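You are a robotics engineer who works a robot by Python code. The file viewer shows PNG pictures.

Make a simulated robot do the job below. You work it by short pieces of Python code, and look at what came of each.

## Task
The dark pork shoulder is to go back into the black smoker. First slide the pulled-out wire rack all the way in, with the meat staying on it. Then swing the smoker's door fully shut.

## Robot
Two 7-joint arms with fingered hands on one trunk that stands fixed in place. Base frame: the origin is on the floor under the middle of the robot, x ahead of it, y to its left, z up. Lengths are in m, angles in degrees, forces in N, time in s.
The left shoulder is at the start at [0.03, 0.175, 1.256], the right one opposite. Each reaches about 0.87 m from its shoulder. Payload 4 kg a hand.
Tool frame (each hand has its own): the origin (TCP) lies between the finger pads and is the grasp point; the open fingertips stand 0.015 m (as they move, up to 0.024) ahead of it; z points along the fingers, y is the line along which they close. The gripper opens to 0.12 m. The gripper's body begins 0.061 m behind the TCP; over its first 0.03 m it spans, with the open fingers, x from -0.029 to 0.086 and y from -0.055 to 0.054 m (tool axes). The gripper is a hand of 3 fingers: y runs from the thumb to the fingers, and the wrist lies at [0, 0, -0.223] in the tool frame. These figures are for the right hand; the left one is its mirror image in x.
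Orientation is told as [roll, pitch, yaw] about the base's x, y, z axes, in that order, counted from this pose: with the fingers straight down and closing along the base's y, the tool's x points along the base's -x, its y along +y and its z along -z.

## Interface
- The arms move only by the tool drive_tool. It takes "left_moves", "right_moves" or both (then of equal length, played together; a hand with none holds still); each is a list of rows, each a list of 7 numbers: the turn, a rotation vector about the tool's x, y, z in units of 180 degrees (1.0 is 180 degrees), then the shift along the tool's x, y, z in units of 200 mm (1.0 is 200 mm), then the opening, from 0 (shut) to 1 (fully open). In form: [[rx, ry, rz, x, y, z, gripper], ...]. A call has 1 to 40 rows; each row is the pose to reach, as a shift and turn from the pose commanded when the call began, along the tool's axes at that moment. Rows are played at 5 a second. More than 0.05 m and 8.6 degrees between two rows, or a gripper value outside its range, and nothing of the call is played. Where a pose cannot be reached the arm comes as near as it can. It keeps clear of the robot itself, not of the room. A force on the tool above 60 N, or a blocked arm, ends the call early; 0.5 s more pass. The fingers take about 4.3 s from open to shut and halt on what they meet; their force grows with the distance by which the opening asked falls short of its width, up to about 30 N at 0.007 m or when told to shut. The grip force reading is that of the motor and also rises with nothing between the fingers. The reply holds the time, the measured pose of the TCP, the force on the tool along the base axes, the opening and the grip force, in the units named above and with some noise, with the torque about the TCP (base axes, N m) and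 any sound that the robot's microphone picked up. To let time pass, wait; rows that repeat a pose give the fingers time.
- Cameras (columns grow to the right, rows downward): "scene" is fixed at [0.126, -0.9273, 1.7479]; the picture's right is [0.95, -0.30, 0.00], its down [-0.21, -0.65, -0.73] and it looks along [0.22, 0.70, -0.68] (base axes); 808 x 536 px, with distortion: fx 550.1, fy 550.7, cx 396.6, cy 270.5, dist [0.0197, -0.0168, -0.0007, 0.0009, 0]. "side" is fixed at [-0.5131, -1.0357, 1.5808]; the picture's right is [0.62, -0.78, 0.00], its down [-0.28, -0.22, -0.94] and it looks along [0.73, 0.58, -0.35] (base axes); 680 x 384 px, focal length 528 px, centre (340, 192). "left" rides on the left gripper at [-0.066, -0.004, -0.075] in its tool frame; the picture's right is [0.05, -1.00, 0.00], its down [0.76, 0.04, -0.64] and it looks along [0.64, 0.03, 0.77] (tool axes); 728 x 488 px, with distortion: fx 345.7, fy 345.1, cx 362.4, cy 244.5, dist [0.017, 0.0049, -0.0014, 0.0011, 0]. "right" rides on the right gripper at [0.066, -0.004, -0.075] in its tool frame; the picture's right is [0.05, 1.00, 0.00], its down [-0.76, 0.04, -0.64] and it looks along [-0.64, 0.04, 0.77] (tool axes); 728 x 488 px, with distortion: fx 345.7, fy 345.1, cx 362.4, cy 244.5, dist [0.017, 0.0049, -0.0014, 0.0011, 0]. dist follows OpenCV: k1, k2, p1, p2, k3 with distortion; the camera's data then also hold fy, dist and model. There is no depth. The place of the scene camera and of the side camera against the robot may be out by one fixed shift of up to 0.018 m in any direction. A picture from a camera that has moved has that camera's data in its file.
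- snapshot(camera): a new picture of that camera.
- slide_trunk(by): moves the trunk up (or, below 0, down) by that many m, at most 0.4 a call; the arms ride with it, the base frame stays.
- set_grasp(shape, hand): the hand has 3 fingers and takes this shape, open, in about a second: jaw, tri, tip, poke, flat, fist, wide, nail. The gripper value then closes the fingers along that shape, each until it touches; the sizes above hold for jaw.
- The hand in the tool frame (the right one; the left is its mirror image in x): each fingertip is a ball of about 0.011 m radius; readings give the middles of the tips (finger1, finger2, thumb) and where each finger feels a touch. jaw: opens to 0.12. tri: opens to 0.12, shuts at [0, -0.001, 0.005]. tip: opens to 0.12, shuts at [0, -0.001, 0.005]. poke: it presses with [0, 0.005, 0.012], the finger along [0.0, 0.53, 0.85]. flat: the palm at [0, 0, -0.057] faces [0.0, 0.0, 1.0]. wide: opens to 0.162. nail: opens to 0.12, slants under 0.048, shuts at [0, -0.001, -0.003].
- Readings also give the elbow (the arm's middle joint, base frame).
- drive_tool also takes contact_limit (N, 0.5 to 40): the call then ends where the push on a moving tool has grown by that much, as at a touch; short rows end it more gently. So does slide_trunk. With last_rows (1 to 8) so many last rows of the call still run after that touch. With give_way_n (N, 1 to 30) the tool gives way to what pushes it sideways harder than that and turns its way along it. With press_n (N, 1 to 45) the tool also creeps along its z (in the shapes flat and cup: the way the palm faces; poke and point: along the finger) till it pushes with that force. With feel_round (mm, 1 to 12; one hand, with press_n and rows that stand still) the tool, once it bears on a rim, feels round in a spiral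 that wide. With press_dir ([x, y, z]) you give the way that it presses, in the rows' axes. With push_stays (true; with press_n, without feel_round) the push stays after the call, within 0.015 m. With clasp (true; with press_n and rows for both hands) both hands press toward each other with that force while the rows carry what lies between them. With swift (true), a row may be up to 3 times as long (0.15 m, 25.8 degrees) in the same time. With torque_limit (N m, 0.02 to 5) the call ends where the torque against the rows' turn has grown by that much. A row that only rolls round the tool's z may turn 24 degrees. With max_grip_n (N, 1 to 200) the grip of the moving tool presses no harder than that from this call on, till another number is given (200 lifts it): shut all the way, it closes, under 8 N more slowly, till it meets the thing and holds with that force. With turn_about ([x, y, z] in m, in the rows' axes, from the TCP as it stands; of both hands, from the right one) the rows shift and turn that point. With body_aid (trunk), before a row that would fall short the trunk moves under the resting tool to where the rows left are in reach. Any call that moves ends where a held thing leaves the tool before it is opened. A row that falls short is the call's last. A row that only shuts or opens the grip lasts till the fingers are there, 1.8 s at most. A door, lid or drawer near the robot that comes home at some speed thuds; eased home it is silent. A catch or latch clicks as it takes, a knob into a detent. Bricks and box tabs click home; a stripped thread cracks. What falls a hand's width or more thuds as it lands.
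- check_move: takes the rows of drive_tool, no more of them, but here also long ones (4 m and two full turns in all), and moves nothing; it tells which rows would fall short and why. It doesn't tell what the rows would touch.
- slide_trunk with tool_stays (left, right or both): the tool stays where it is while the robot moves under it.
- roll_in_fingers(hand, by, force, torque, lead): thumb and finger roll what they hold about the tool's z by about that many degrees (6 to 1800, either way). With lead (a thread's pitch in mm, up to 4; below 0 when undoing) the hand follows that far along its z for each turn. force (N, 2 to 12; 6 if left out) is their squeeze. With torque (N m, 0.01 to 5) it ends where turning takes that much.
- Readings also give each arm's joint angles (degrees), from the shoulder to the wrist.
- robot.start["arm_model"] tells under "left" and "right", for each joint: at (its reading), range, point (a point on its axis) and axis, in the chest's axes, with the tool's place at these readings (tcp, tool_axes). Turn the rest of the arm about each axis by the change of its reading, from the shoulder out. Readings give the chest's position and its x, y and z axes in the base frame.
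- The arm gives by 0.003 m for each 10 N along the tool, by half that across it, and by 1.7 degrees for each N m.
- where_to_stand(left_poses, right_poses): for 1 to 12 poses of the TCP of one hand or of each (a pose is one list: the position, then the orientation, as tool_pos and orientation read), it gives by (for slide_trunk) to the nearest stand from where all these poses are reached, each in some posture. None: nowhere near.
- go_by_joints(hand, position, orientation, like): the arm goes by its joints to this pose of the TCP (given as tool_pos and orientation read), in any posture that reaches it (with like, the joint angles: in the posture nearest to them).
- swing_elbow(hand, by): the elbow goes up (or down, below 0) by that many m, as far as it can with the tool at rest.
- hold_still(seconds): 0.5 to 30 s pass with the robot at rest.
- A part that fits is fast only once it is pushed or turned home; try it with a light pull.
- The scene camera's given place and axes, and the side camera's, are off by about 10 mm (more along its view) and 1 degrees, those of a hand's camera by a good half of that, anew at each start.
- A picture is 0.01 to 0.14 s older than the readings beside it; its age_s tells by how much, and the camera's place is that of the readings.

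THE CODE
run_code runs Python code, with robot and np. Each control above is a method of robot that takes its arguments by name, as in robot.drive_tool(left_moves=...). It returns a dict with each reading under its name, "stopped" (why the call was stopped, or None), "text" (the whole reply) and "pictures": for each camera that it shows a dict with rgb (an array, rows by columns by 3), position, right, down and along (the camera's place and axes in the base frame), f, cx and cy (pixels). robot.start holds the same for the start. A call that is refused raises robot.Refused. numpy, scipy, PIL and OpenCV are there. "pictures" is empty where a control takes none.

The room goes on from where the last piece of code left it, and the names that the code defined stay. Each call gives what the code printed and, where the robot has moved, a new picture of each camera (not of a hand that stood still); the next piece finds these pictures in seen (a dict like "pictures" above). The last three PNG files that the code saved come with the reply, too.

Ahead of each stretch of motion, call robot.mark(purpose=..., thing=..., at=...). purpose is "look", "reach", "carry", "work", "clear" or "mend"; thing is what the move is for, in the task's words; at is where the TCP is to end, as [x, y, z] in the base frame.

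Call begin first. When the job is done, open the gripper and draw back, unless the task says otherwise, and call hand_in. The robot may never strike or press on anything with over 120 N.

Request:
begin()

```text
The code runs in /workdir/runs/start0.
time: 0.0
left_tool_pos: [0.4476, -0.0055, 1.3328]
left_orientation: [0.0, 0.0, 0.0]
left_ft_force: [1.1, -0.4, -0.5]
left_ft_torque: [-0.03, 0.03, -0.02]
left_grip_width: 0.1198
left_gripper_force: 0.0
left_shape: jaw
left_fingertips: [[-0.0145, 0.071, 0.0054], [0.0145, 0.0713, 0.005], [0.0, -0.0726, 0.0036]]
left_joint angles: [-35.0, 29.1, -2.9, 77.6, -15.5, 84.5, 125.4]
left_elbow: [0.1887, 0.1652, 1.549]
right_tool_pos: [0.3688, -0.3614, 1.3724]
right_orientation: [0.2, 0.0, 0.1]
right_ft_force: [-0.1, 0.7, 0.4]
right_ft_torque: [0.01, 0.01, 0.0]
right_grip_width: 0.1201
right_gripper_force: 0.1
right_shape: jaw
right_fingertips: [[0.015, 0.0695, 0.0053], [-0.0155, 0.0696, 0.0058], [0.0001, -0.0722, 0.0032]]
right_joint angles: [8.4, 0.4, -1.3, 86.7, -19.7, 89.4, -100.2]
right_elbow: [0.0684, -0.2917, 1.5674]
trunk travel left (down, up): [-0.317, 0.223]
chest position: [0.0006, 0.0006, 1.256]
chest axes: [[1.0, 0.0, -0.0003], [0.0, 1.0, 0.0], [0.0003, 0.0, 1.0]]
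at 0 s; pictures: scene, right, left, side
```

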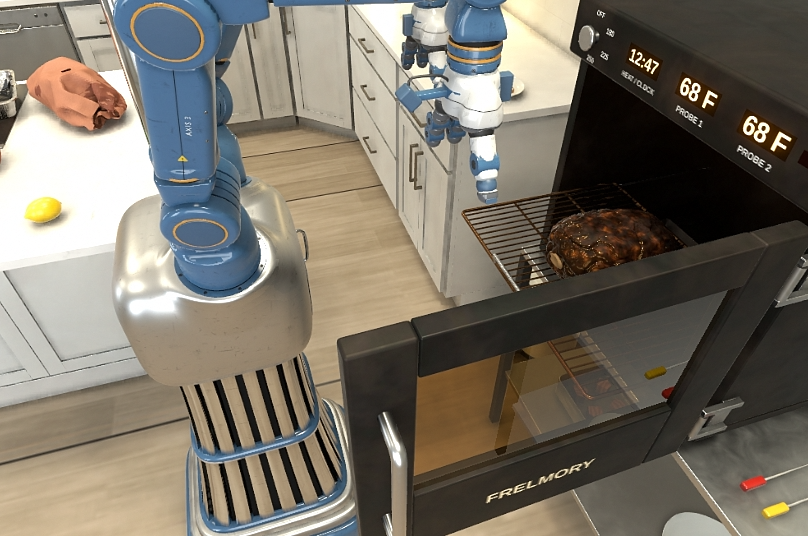

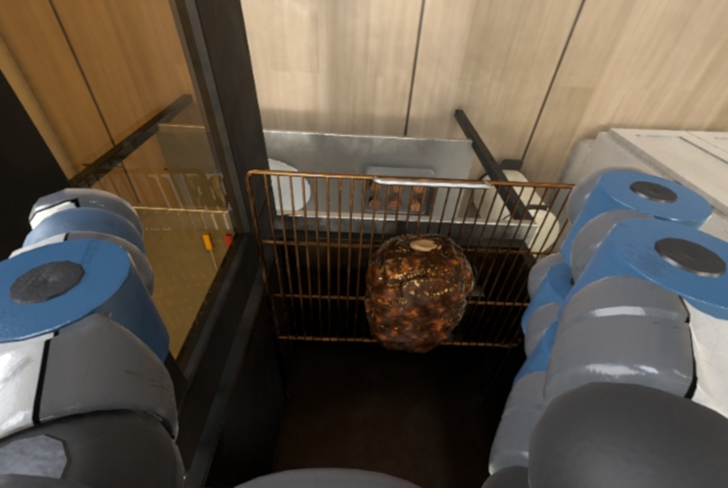

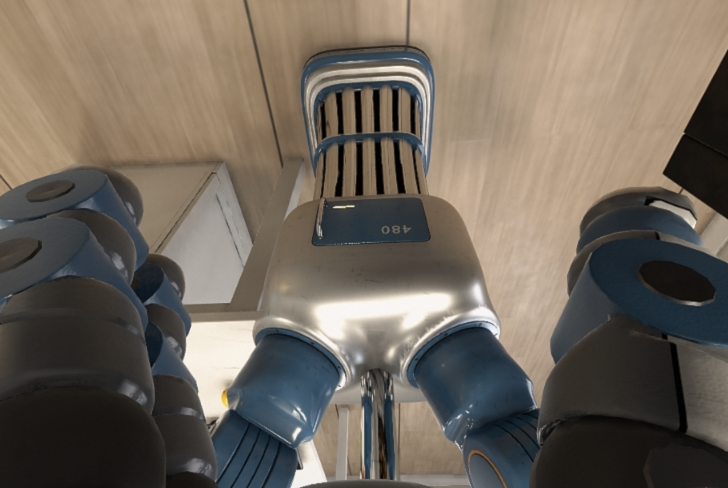

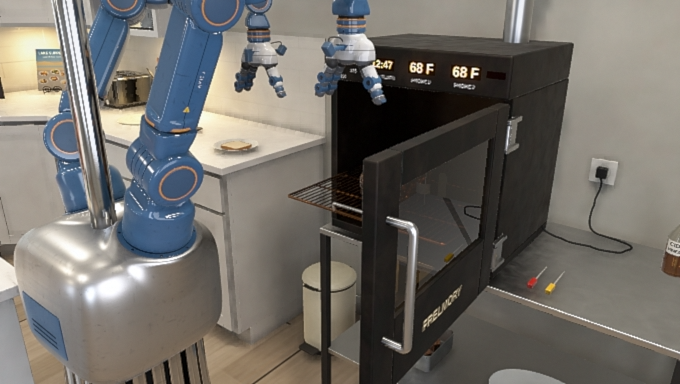

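```python
import numpy as np, cv2
from PIL import Image
S=robot.start
print(S.keys())
for k,p in S['pictures'].items():
    print(k,{a:(b if a!='rgb' else b.shape) for a,b in p.items()})
print(S['arm_model'])
P0=S['pictures']
for k in ['scene','side','right']:
    im=Image.fromarray(P0[k]['rgb']); im=im.resize((im.width*2,im.height*2),Image.LANCZOS); im.save(f'{k}0.png')
```

```text
dict_keys(['stopped', 'text', 'time', 'left_tool_pos', 'left_orientation', 'left_ft_force', 'left_ft_torque', 'left_grip_width', 'left_gripper_force', 'left_shape', 'left_fingertips', 'left_joint angles', 'left_elbow', 'right_tool_pos', 'right_orientation', 'right_ft_force', 'right_ft_torque', 'right_grip_width', 'right_gripper_force', 'right_shape', 'right_fingertips', 'right_joint angles', 'right_elbow', 'trunk travel left (down, up)', 'chest position', 'chest axes', 'pictures', 'arm_model'])
scene {'position': array([ 0.126 , -0.9273,  1.7479]), 'right': array([ 0.9536, -0.3011,  0.    ]), 'down': array([-0.206 , -0.6524, -0.7293]), 'along': array([ 0.2196,  0.6955, -0.6842]), 'f': 550.1, 'cx': 396.6, 'cy': 270.5, 'fy': 550.7, 'dist': array([ 0.0197, -0.0168, -0.0007,  0.0009,  0.    ]), 'model': 'radial', 'age_s': 0.047, 'rgb': (536, 808, 3)}
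right {'position': array([ 0.3028, -0.3652,  1.4478]), 'right': array([-5.550e-02,  9.984e-01, -9.000e-04]), 'down': array([0.7645, 0.0431, 0.6431]), 'along': array([ 0.6422,  0.0351, -0.7657]), 'f': 345.7, 'cx': 362.4, 'cy': 244.5, 'fy': 345.1, 'dist': array([ 0.017 ,  0.0049, -0.0014,  0.0011,  0.    ]), 'model': 'radial', 'age_s': 0.019, 'rgb': (488, 728, 3)}
left {'position': array([ 0.5144, -0.0095,  1.4052]), 'right': array([-5.280e-02, -9.986e-01,  7.000e-04]), 'down': array([-0.7655,  0.0409,  0.6421]), 'along': array([-0.6413,  0.0334, -0.7665]), 'f': 345.7, 'cx': 362.4, 'cy': 244.5, 'fy': 345.1, 'dist': array([ 0.017 ,  0.0049, -0.0014,  0.0011,  0.    ]), 'model': 'radial', 'age_s': 0.033, 'rgb': (488, 728, 3)}
side {'position': array([-0.5131, -1.0357,  1.5808]), 'right': array([ 0.6206, -0.7842,  0.    ]), 'down': array([-0.2763, -0.2187, -0.9358]), 'along': array([ 0.7339,  0.5808, -0.3524]), 'f': 527.5, 'cx': 340.0, 'cy': 192.0, 'age_s': 0.019, 'rgb': (384, 680, 3)}
{'left': {'at': [-34.95, 29.11, -2.85, 77.63, -15.53, 84.5, 125.35], 'range': [[-129.0, 129.0], [-84.0, 118.0], [-147.0, 147.0], [2.0, 147.0], [-164.0, 164.0], [-115.0, 115.0], [-172.0, 172.0]], 'point': [[0.0297, 0.1202, -0.1501], [0.0296, 0.175, 0.0002], [0.0694, 0.1788, 0.0917], [0.189, 0.1661, 0.2944], [0.2771, 0.1154, 0.3196], [0.4467, -0.0049, 0.2996], [0.4467, -0.0049, 0.2296]], 'axis': [[-0.0003, 0.3429, 0.9394], [0.573, 0.7699, -0.2809], [-0.3985, -0.0378, -0.9164], [0.5366, 0.8007, -0.2664], [-0.8119, 0.5759, 0.0955], [0.5786, 0.8156, 0.0002], [-0.0004, 0.0, 1.0]], 'slides': [False, False, False, False, False, False, False], 'tcp': [0.4468, -0.0049, 0.077], 'tool_axes': [[-1.0, 0.0, -0.0004], [0.0, 1.0, 0.0], [0.0004, 0.0, -1.0]]}, 'right': {'at': [8.43, 0.43, -1.34, 86.7, -19.73, 89.37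, -100.16], 'range': [[-129.0, 129.0], [-84.0, 118.0], [-147.0, 147.0], [2.0, 147.0], [-164.0, 164.0], [-115.0, 115.0], [-172.0, 172.0]], 'point': [[0.0297, -0.1201, -0.1501], [0.0296, -0.175, 0.0002], [0.0303, -0.2093, 0.094], [0.0674, -0.2951, 0.3104], [0.1624, -0.3244, 0.3432], [0.368, -0.3613, 0.341], [0.3681, -0.3613, 0.271]], 'axis': [[0.0003, 0.3429, -0.9394], [0.1465, 0.9292, 0.3392], [0.0071, -0.3439, 0.939], [0.1696, 0.9258, 0.3378], [0.9843, -0.1764, -0.0107], [0.1764, 0.9843, 0.0002], [0.0004, 0.0002, -1.0]], 'slides': [False, False, False, False, False, False, False], 'tcp': [0.3681, -0.3613, 0.1184], 'tool_axes': [[-1.0, 0.0, -0.0004], [0.0, 1.0, 0.0002], [0.0004, 0.0002, -1.0]]}}
at 0 s; pictures: scene0.png, side0.png, right0.png
```

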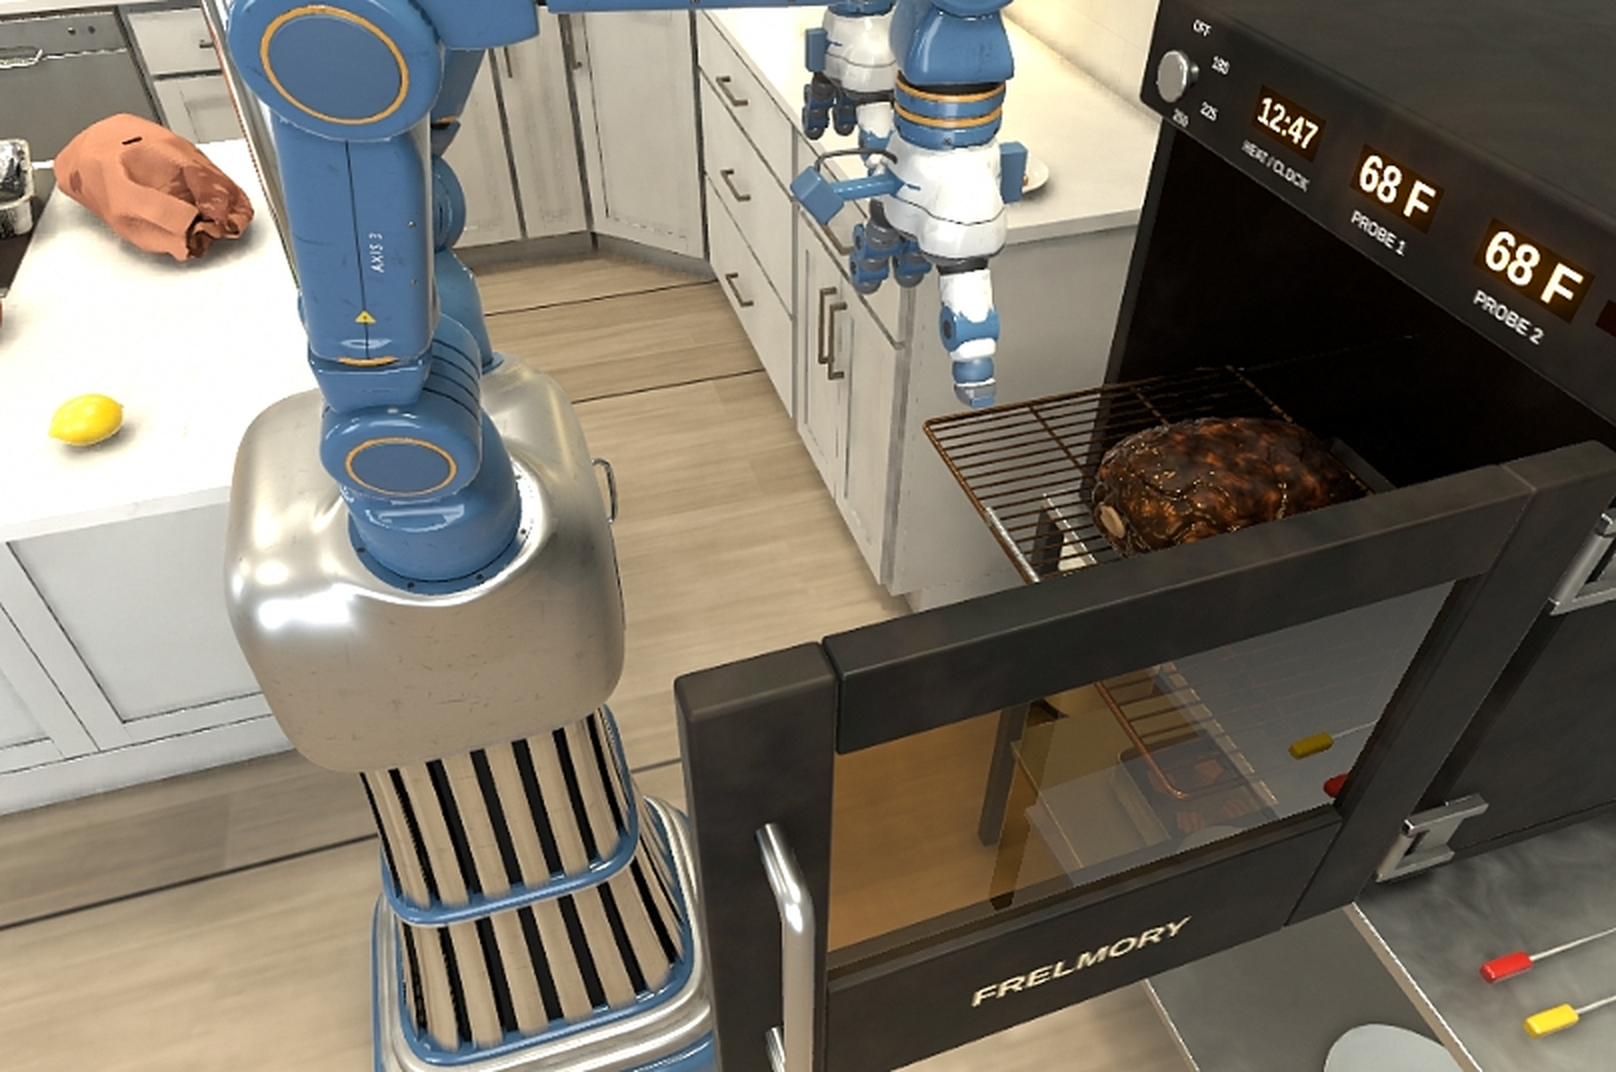

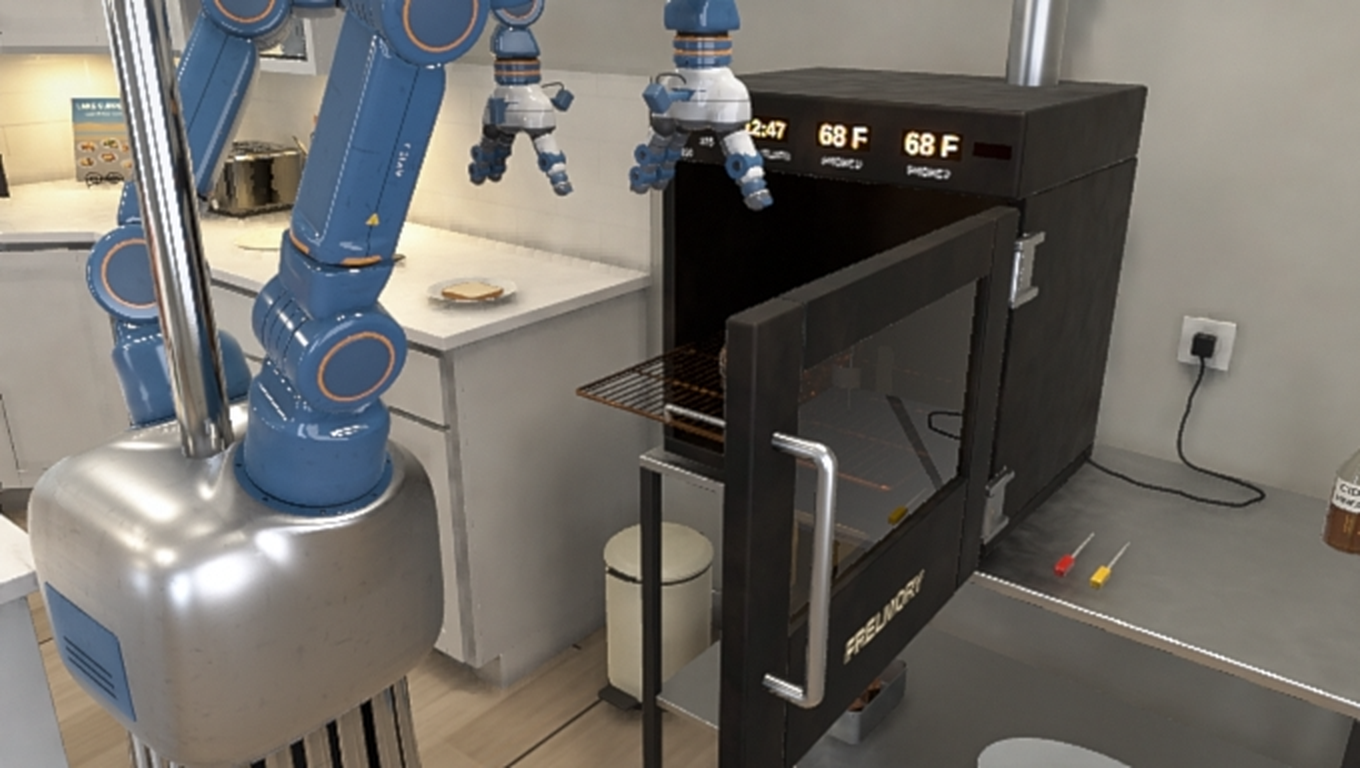

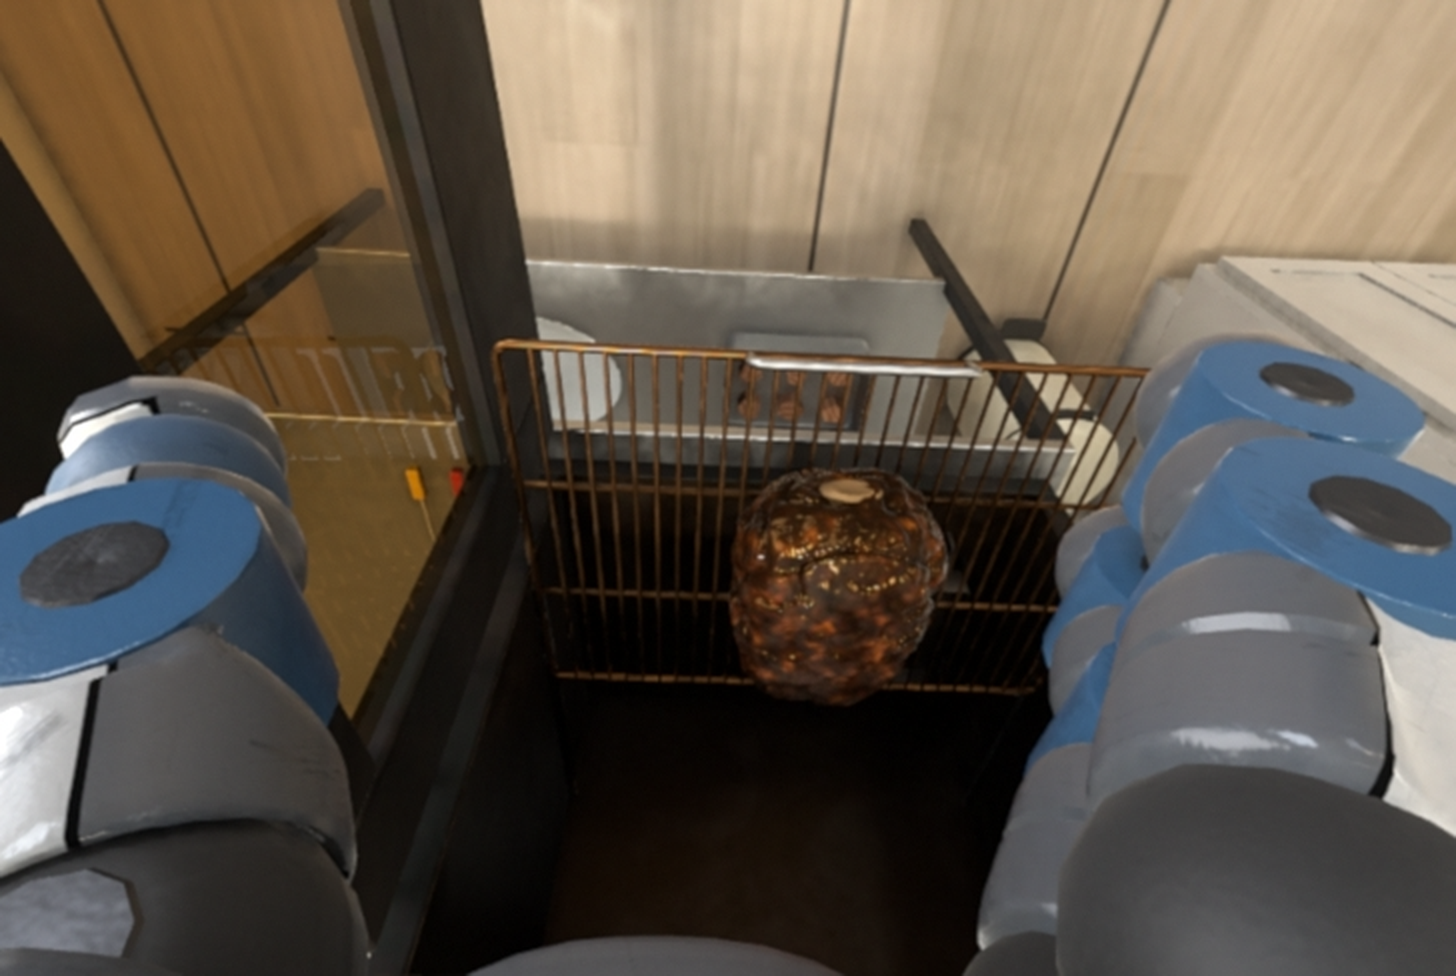

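```python
def ray(p,u,v):
    K=np.array([[p['f'],0,p['cx']],[0,p.get('fy',p['f']),p['cy']],[0,0,1]])
    d=np.array(p.get('dist',np.zeros(5)),float)
    x,y=cv2.undistortPoints(np.array([[[u,v]]],float),K,d)[0,0]
    r=x*np.array(p['right'])+y*np.array(p['down'])+np.array(p['along'])
    return np.array(p['position']),r/np.linalg.norm(r)
def proj(p,X):
    X=np.atleast_2d(X)-p['position']
    c=np.stack([X@p['right'],X@p['down'],X@p['along']],1)
    K=np.array([[p['f'],0,p['cx']],[0,p.get('fy',p['f']),p['cy']],[0,0,1]])
    d=np.array(p.get('dist',np.zeros(5)),float)
    return cv2.projectPoints(c,np.zeros(3),np.zeros(3),K,d)[0][:,0]
def tri(*obs):
    A=np.zeros((3,3));b=np.zeros(3);R=[]
    for p,u,v in obs:
        o,r=ray(p,u,v);M=np.eye(3)-np.outer(r,r);A+=M;b+=M@o;R.append((o,M))
    X=np.linalg.solve(A,b)
    return X.round(4),[round(float(np.linalg.norm(M@(X-o))),4) for o,M in R]
def onz(p,u,v,z):
    o,r=ray(p,u,v);return (o+r*(z-o[2])/r[2]).round(4)
def crop(p,box,s,name,gamma=1.0,step=20):
    x0,y0,x1,y1=box
    a=p['rgb'][y0:y1,x0:x1].astype(float)/255
    a=(a**gamma*255).astype(np.uint8)
    a=cv2.resize(a,None,fx=s,fy=s,interpolation=cv2.INTER_CUBIC)
    for x in range((x0//step+1)*step,x1,step):
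        X=int((x-x0+.5)*s);cv2.line(a,(X,0),(X,8),(0,255,0),1);cv2.putText(a,str(x),(X-12,20),0,0.4,(0,255,0),1)
        for y in range((y0//step+1)*step,y1,step):
            cv2.circle(a,(X,int((y-y0+.5)*s)),1,(0,255,0),-1)
    for y in range((y0//step+1)*step,y1,step):
        Y=int((y-y0+.5)*s);cv2.line(a,(0,Y),(8,Y),(0,255,0),1);cv2.putText(a,str(y),(10,Y+4),0,0.4,(0,255,0),1)
    Image.fromarray(a).save(name)
crop(P0['scene'],(440,130,808,450),4,'a.png',0.6)
crop(P0['side'],(270,20,590,384),4,'b.png',0.6)
crop(P0['right'],(200,130,600,488),3,'c.png',0.5)
```

```text
at 0 s; pictures: a.png, b.png, c.png
```

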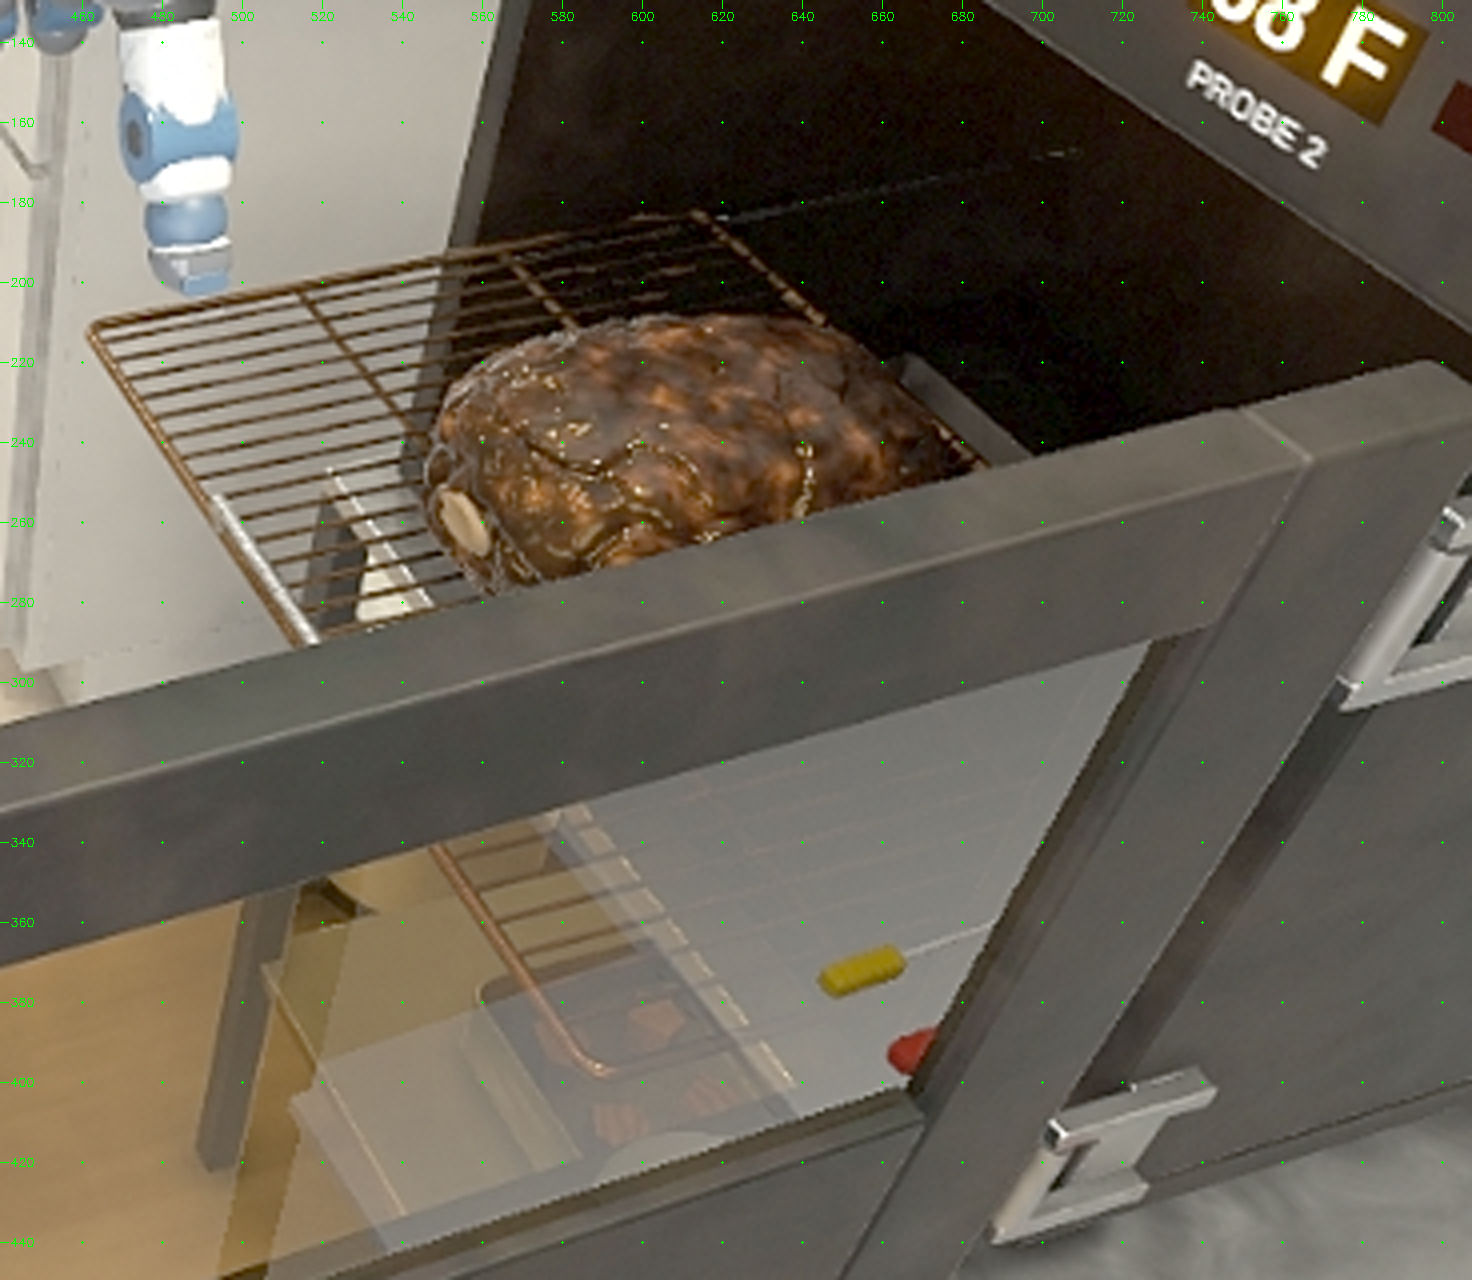

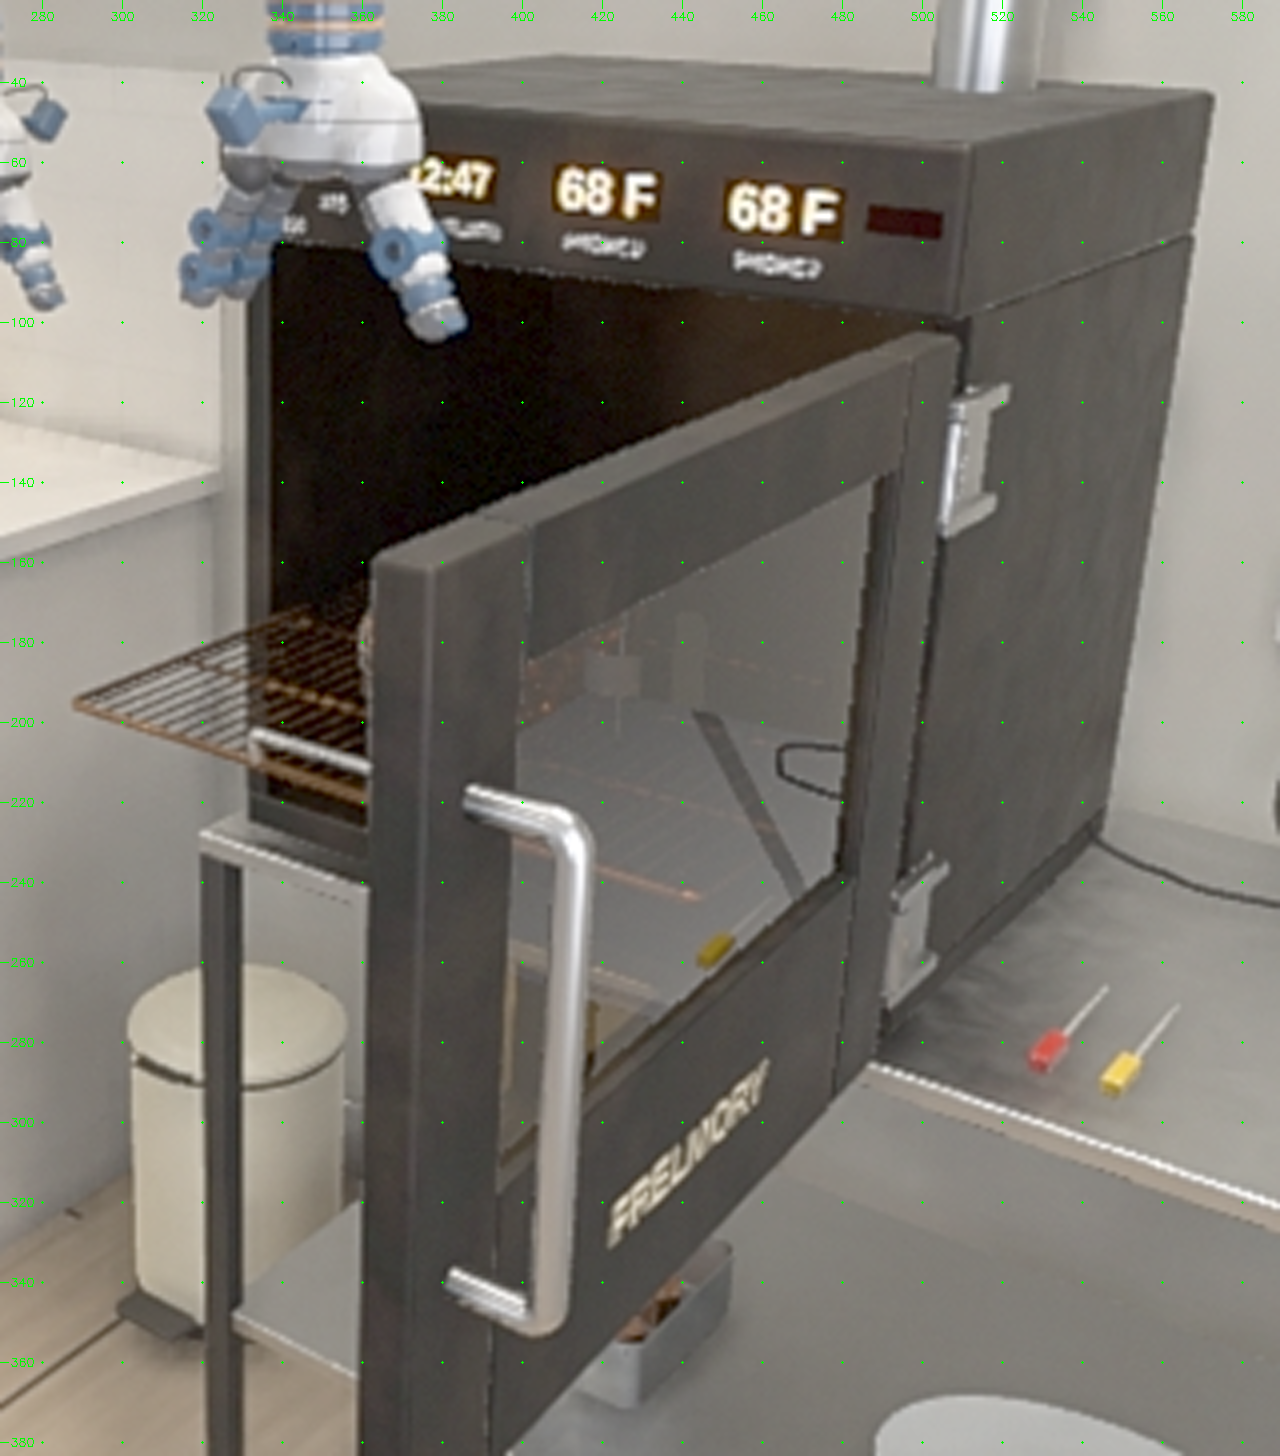

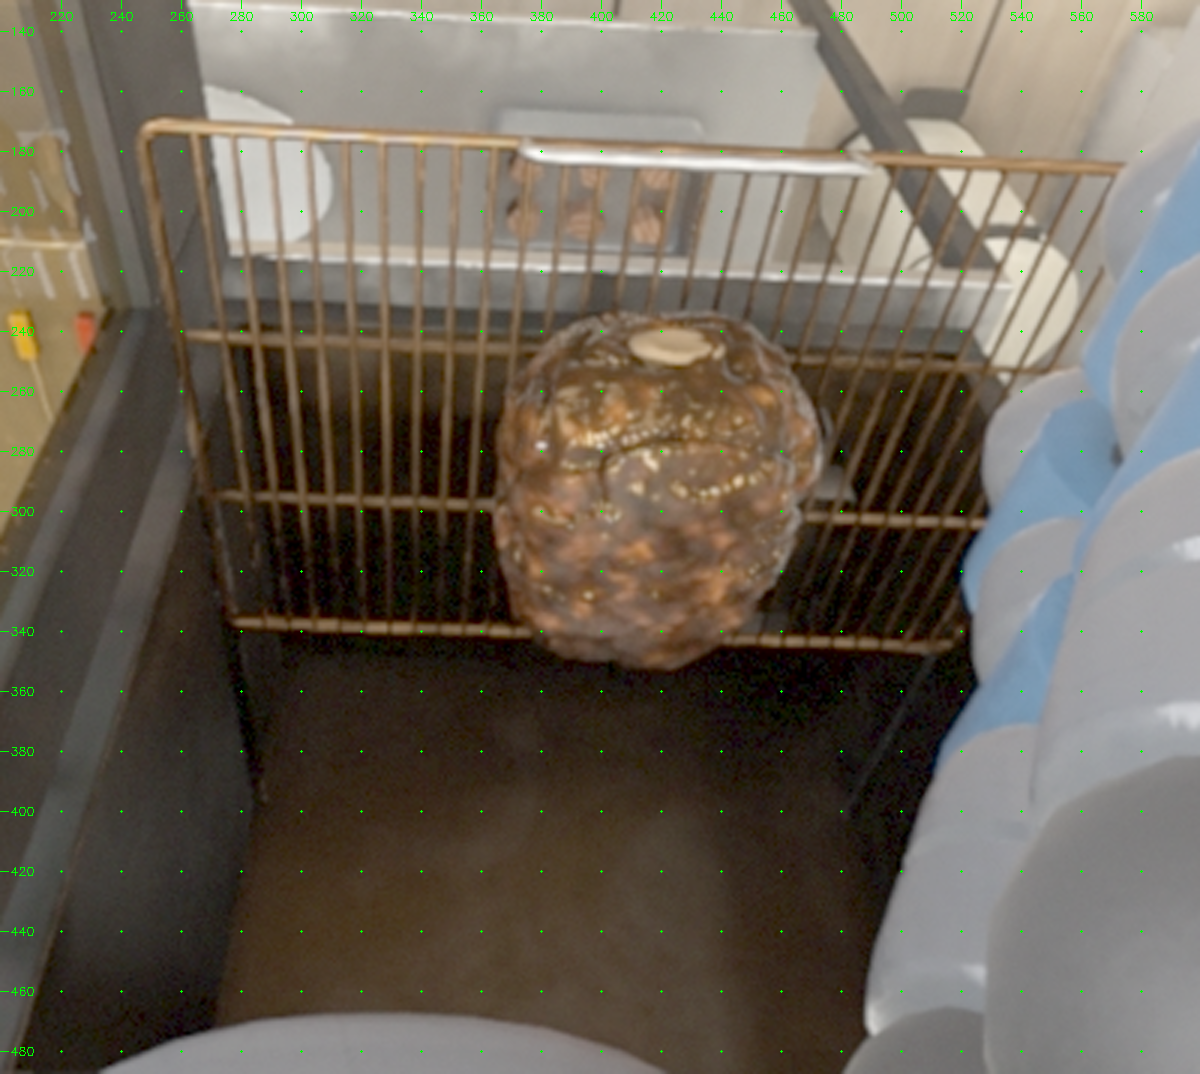

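```python
sc,sd,rc,lc=P0['scene'],P0['side'],P0['right'],P0['left']
print('rack FL',tri((sc,461.5,211.5),(sd,288,195.5)))
print('rack FR',tri((sc,588,399),(sd,445,243.5),(rc,247,171)), tri((sc,588,399),(sd,445,243.5)),tri((sc,588,399),(rc,247,171)))
print('rack BL',tri((sc,614,183),(rc,517,345.5)))
print('handle L top',tri((sc,493.5,254),(sd,333,203),(rc,490,186)))
print('bone',tri((sc,555.5,260),(rc,424,244.5)))
print('rail end L',tri((sc,709,167),(rc,484,399)))
print('table corner',tri((sc,521.5,247),(sd,319.5,228),(rc,536,225)))
print('door top free outer',tri((sc,345,358),(sd,377,161.5)))
print('door top free inner',tri((sc,337.5,339),(sd,363,158)))
print('door top seam1 outer',tri((sc,417,338),(sd,401,150.5)))
print('door top seam2 outer',tri((sc,766.5,244),(sd,497,109)))
print('hinge low top',tri((sc,703,413),(sd,494,243.5)))
print('hinge low bot',tri((sc,689,439),(sd,491.5,270)))
print('hinge up bot',tri((sc,777,305),(sd,506,152)))
print('hinge up top',tri((sc,802,259),(sd,509,120)))
print('door handle top base',tri((sc,383,416),(sd,387,219.5)))
print('door handle bot base',tri((sc,387.5,518),(sd,382.5,340)))
print('red',tri((sc,753,483),(sd,531.5,282),(rc,228.5,240)))
print('yellow',tri((sc,775.5,510),(sd,549.5,288),(rc,207.5,241.5)))
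print('thumb R',tri((sc,487,195),(sd,379,99)), 'true',np.array(S['right_tool_pos'])+[0,-0.0722,-0.003])
print(proj(sc,np.array(S['right_tool_pos'])+[0,-0.0722,-0.003]),proj(sd,np.array(S['right_tool_pos'])+[0,-0.0722,-0.003]),proj(sd,np.array(S['left_tool_pos'])+[0,-0.0722,-0.003]))
crop(P0['scene'],(320,290,520,536),5,'a.png',0.6)
crop(P0['left'],(600,0,728,260),4,'b.png',0.5)
crop(P0['scene'],(540,0,808,260),4,'c.png',0.5)
```

```text
rack FL (array([0.5655, 0.0025, 0.9964]), [0.0171, 0.0171])
rack FR (array([ 0.5616, -0.5246,  0.9979]), [0.0173, 0.0138, 0.0101]) (array([ 0.562 , -0.5289,  1.004 ]), [0.0147, 0.0147]) (array([ 0.5748, -0.5289,  0.9705]), [0.0072, 0.0072])
rack BL (array([1.0423, 0.0658, 0.9283]), [0.0094, 0.0094])
handle L top (array([ 0.5535, -0.1768,  1.02  ]), [0.0196, 0.014, 0.0103])
bone (array([ 0.6741, -0.2408,  1.0041]), [0.0039, 0.0039])
rail end L (array([1.3484, 0.0691, 0.9171]), [0.0105, 0.0105])
table corner (array([0.7751, 0.0613, 0.7937]), [0.0245, 0.018, 0.0088])
door top free outer (array([ 0.1757, -0.5795,  1.3168]), [0.0114, 0.0114])
door top free inner (array([ 0.1738, -0.553 ,  1.3175]), [0.0122, 0.0122])
door top seam1 outer (array([ 0.2519, -0.5779,  1.3182]), [0.0114, 0.0114])
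door top seam2 outer (array([ 0.7006, -0.566 ,  1.3186]), [0.0119, 0.0119])
hinge low top (array([ 0.7674, -0.5763,  0.9401]), [0.0164, 0.0164])
hinge low bot (array([ 0.7741, -0.5768,  0.8554]), [0.0177, 0.0177])
hinge up bot (array([ 0.7778, -0.5735,  1.196 ]), [0.0138, 0.0138])
hinge up top (array([ 0.7705, -0.5726,  1.2808]), [0.0121, 0.0121])
door handle top base (array([ 0.2112, -0.5822,  1.2018]), [0.0131, 0.0131])
door handle bot base (array([ 0.2094, -0.5878,  0.9505]), [0.0173, 0.0173])
red (array([ 0.8555, -0.663 ,  0.8067]), [0.02, 0.0166, 0.0091])
yellow (array([ 0.8596, -0.7131,  0.8056]), [0.0192, 0.0166, 0.0057])
thumb R (array([ 0.3886, -0.435 ,  1.3703]), [0.0114, 0.0114]) true [ 0.3688 -0.4336  1.3694]
[[466.23593897 189.7046533 ]] [[376.99426105 104.60050982]] [[279.41065938  98.18898801]]
at 0 s; pictures: a.png, b.png, c.png
```

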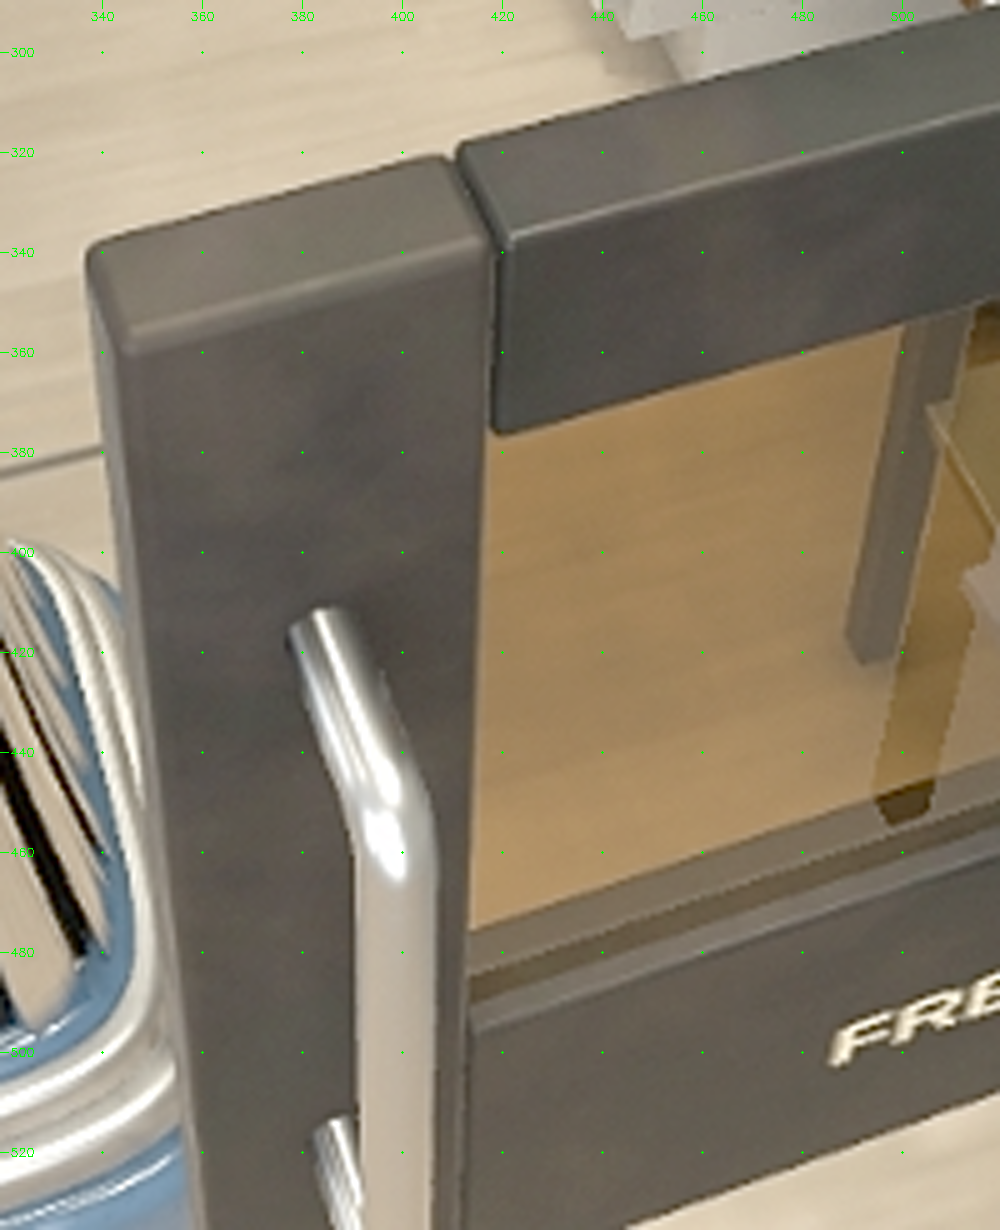

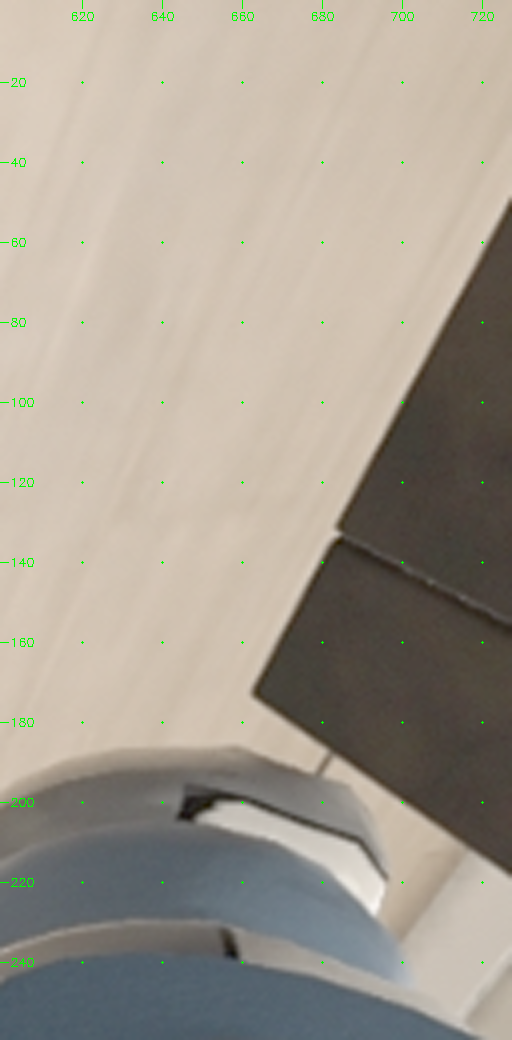

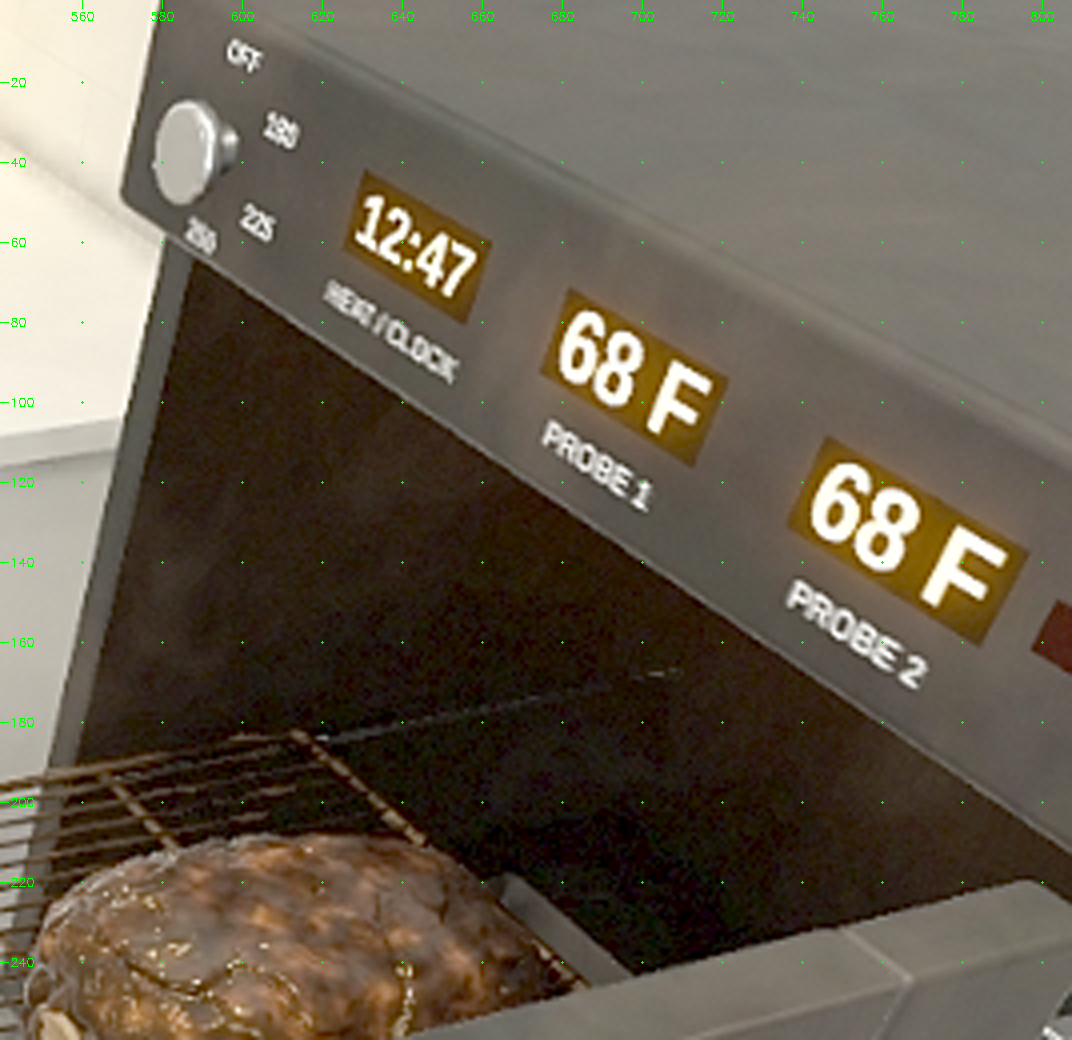

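```python
crop(P0['scene'],(385,20,525,220),6,'a.png',0.8,10)
crop(P0['side'],(225,20,395,115),8,'b.png',0.8,10)
from scipy.spatial.transform import Rotation as Rot
R0=np.diag([-1.,1,-1])
def Rof(o): return Rot.from_euler('xyz',o,degrees=True).as_matrix()@R0
def oof(R): return Rot.from_matrix(R@R0.T).as_euler('xyz',degrees=True)
tips={}
for h in ['left','right']:
    T=np.array(S[h+'_tool_pos'])+np.array(S[h+'_fingertips'])@Rof(S[h+'_orientation']).T
    tips[h]=T
    print(h,T,proj(sc,T),proj(sd,T))
```

```text
left [[ 0.4621  0.0655  1.3274]
 [ 0.4331  0.0658  1.3278]
 [ 0.4476 -0.0781  1.3292]] [[407.99214838  54.98885878]
 [393.41697721  56.58225466]
 [426.32574614  86.99642524]] [[245.6603538   92.25725002]
 [237.49466285  93.57467313]
 [279.53229922  98.44113167]]
right [[ 0.35367869 -0.29190821  1.36734263]
 [ 0.38417847 -0.29175323  1.36684298]
 [ 0.36882599 -0.43358845  1.36894799]] [[415.52355967 135.65510585]
 [436.42298885 132.52254368]
 [466.21919129 190.01104148]] [[319.07308312  98.61743466]
 [327.9877737   96.81517954]
 [376.99135581 104.81904121]]
at 0 s; pictures: a.png, b.png
```

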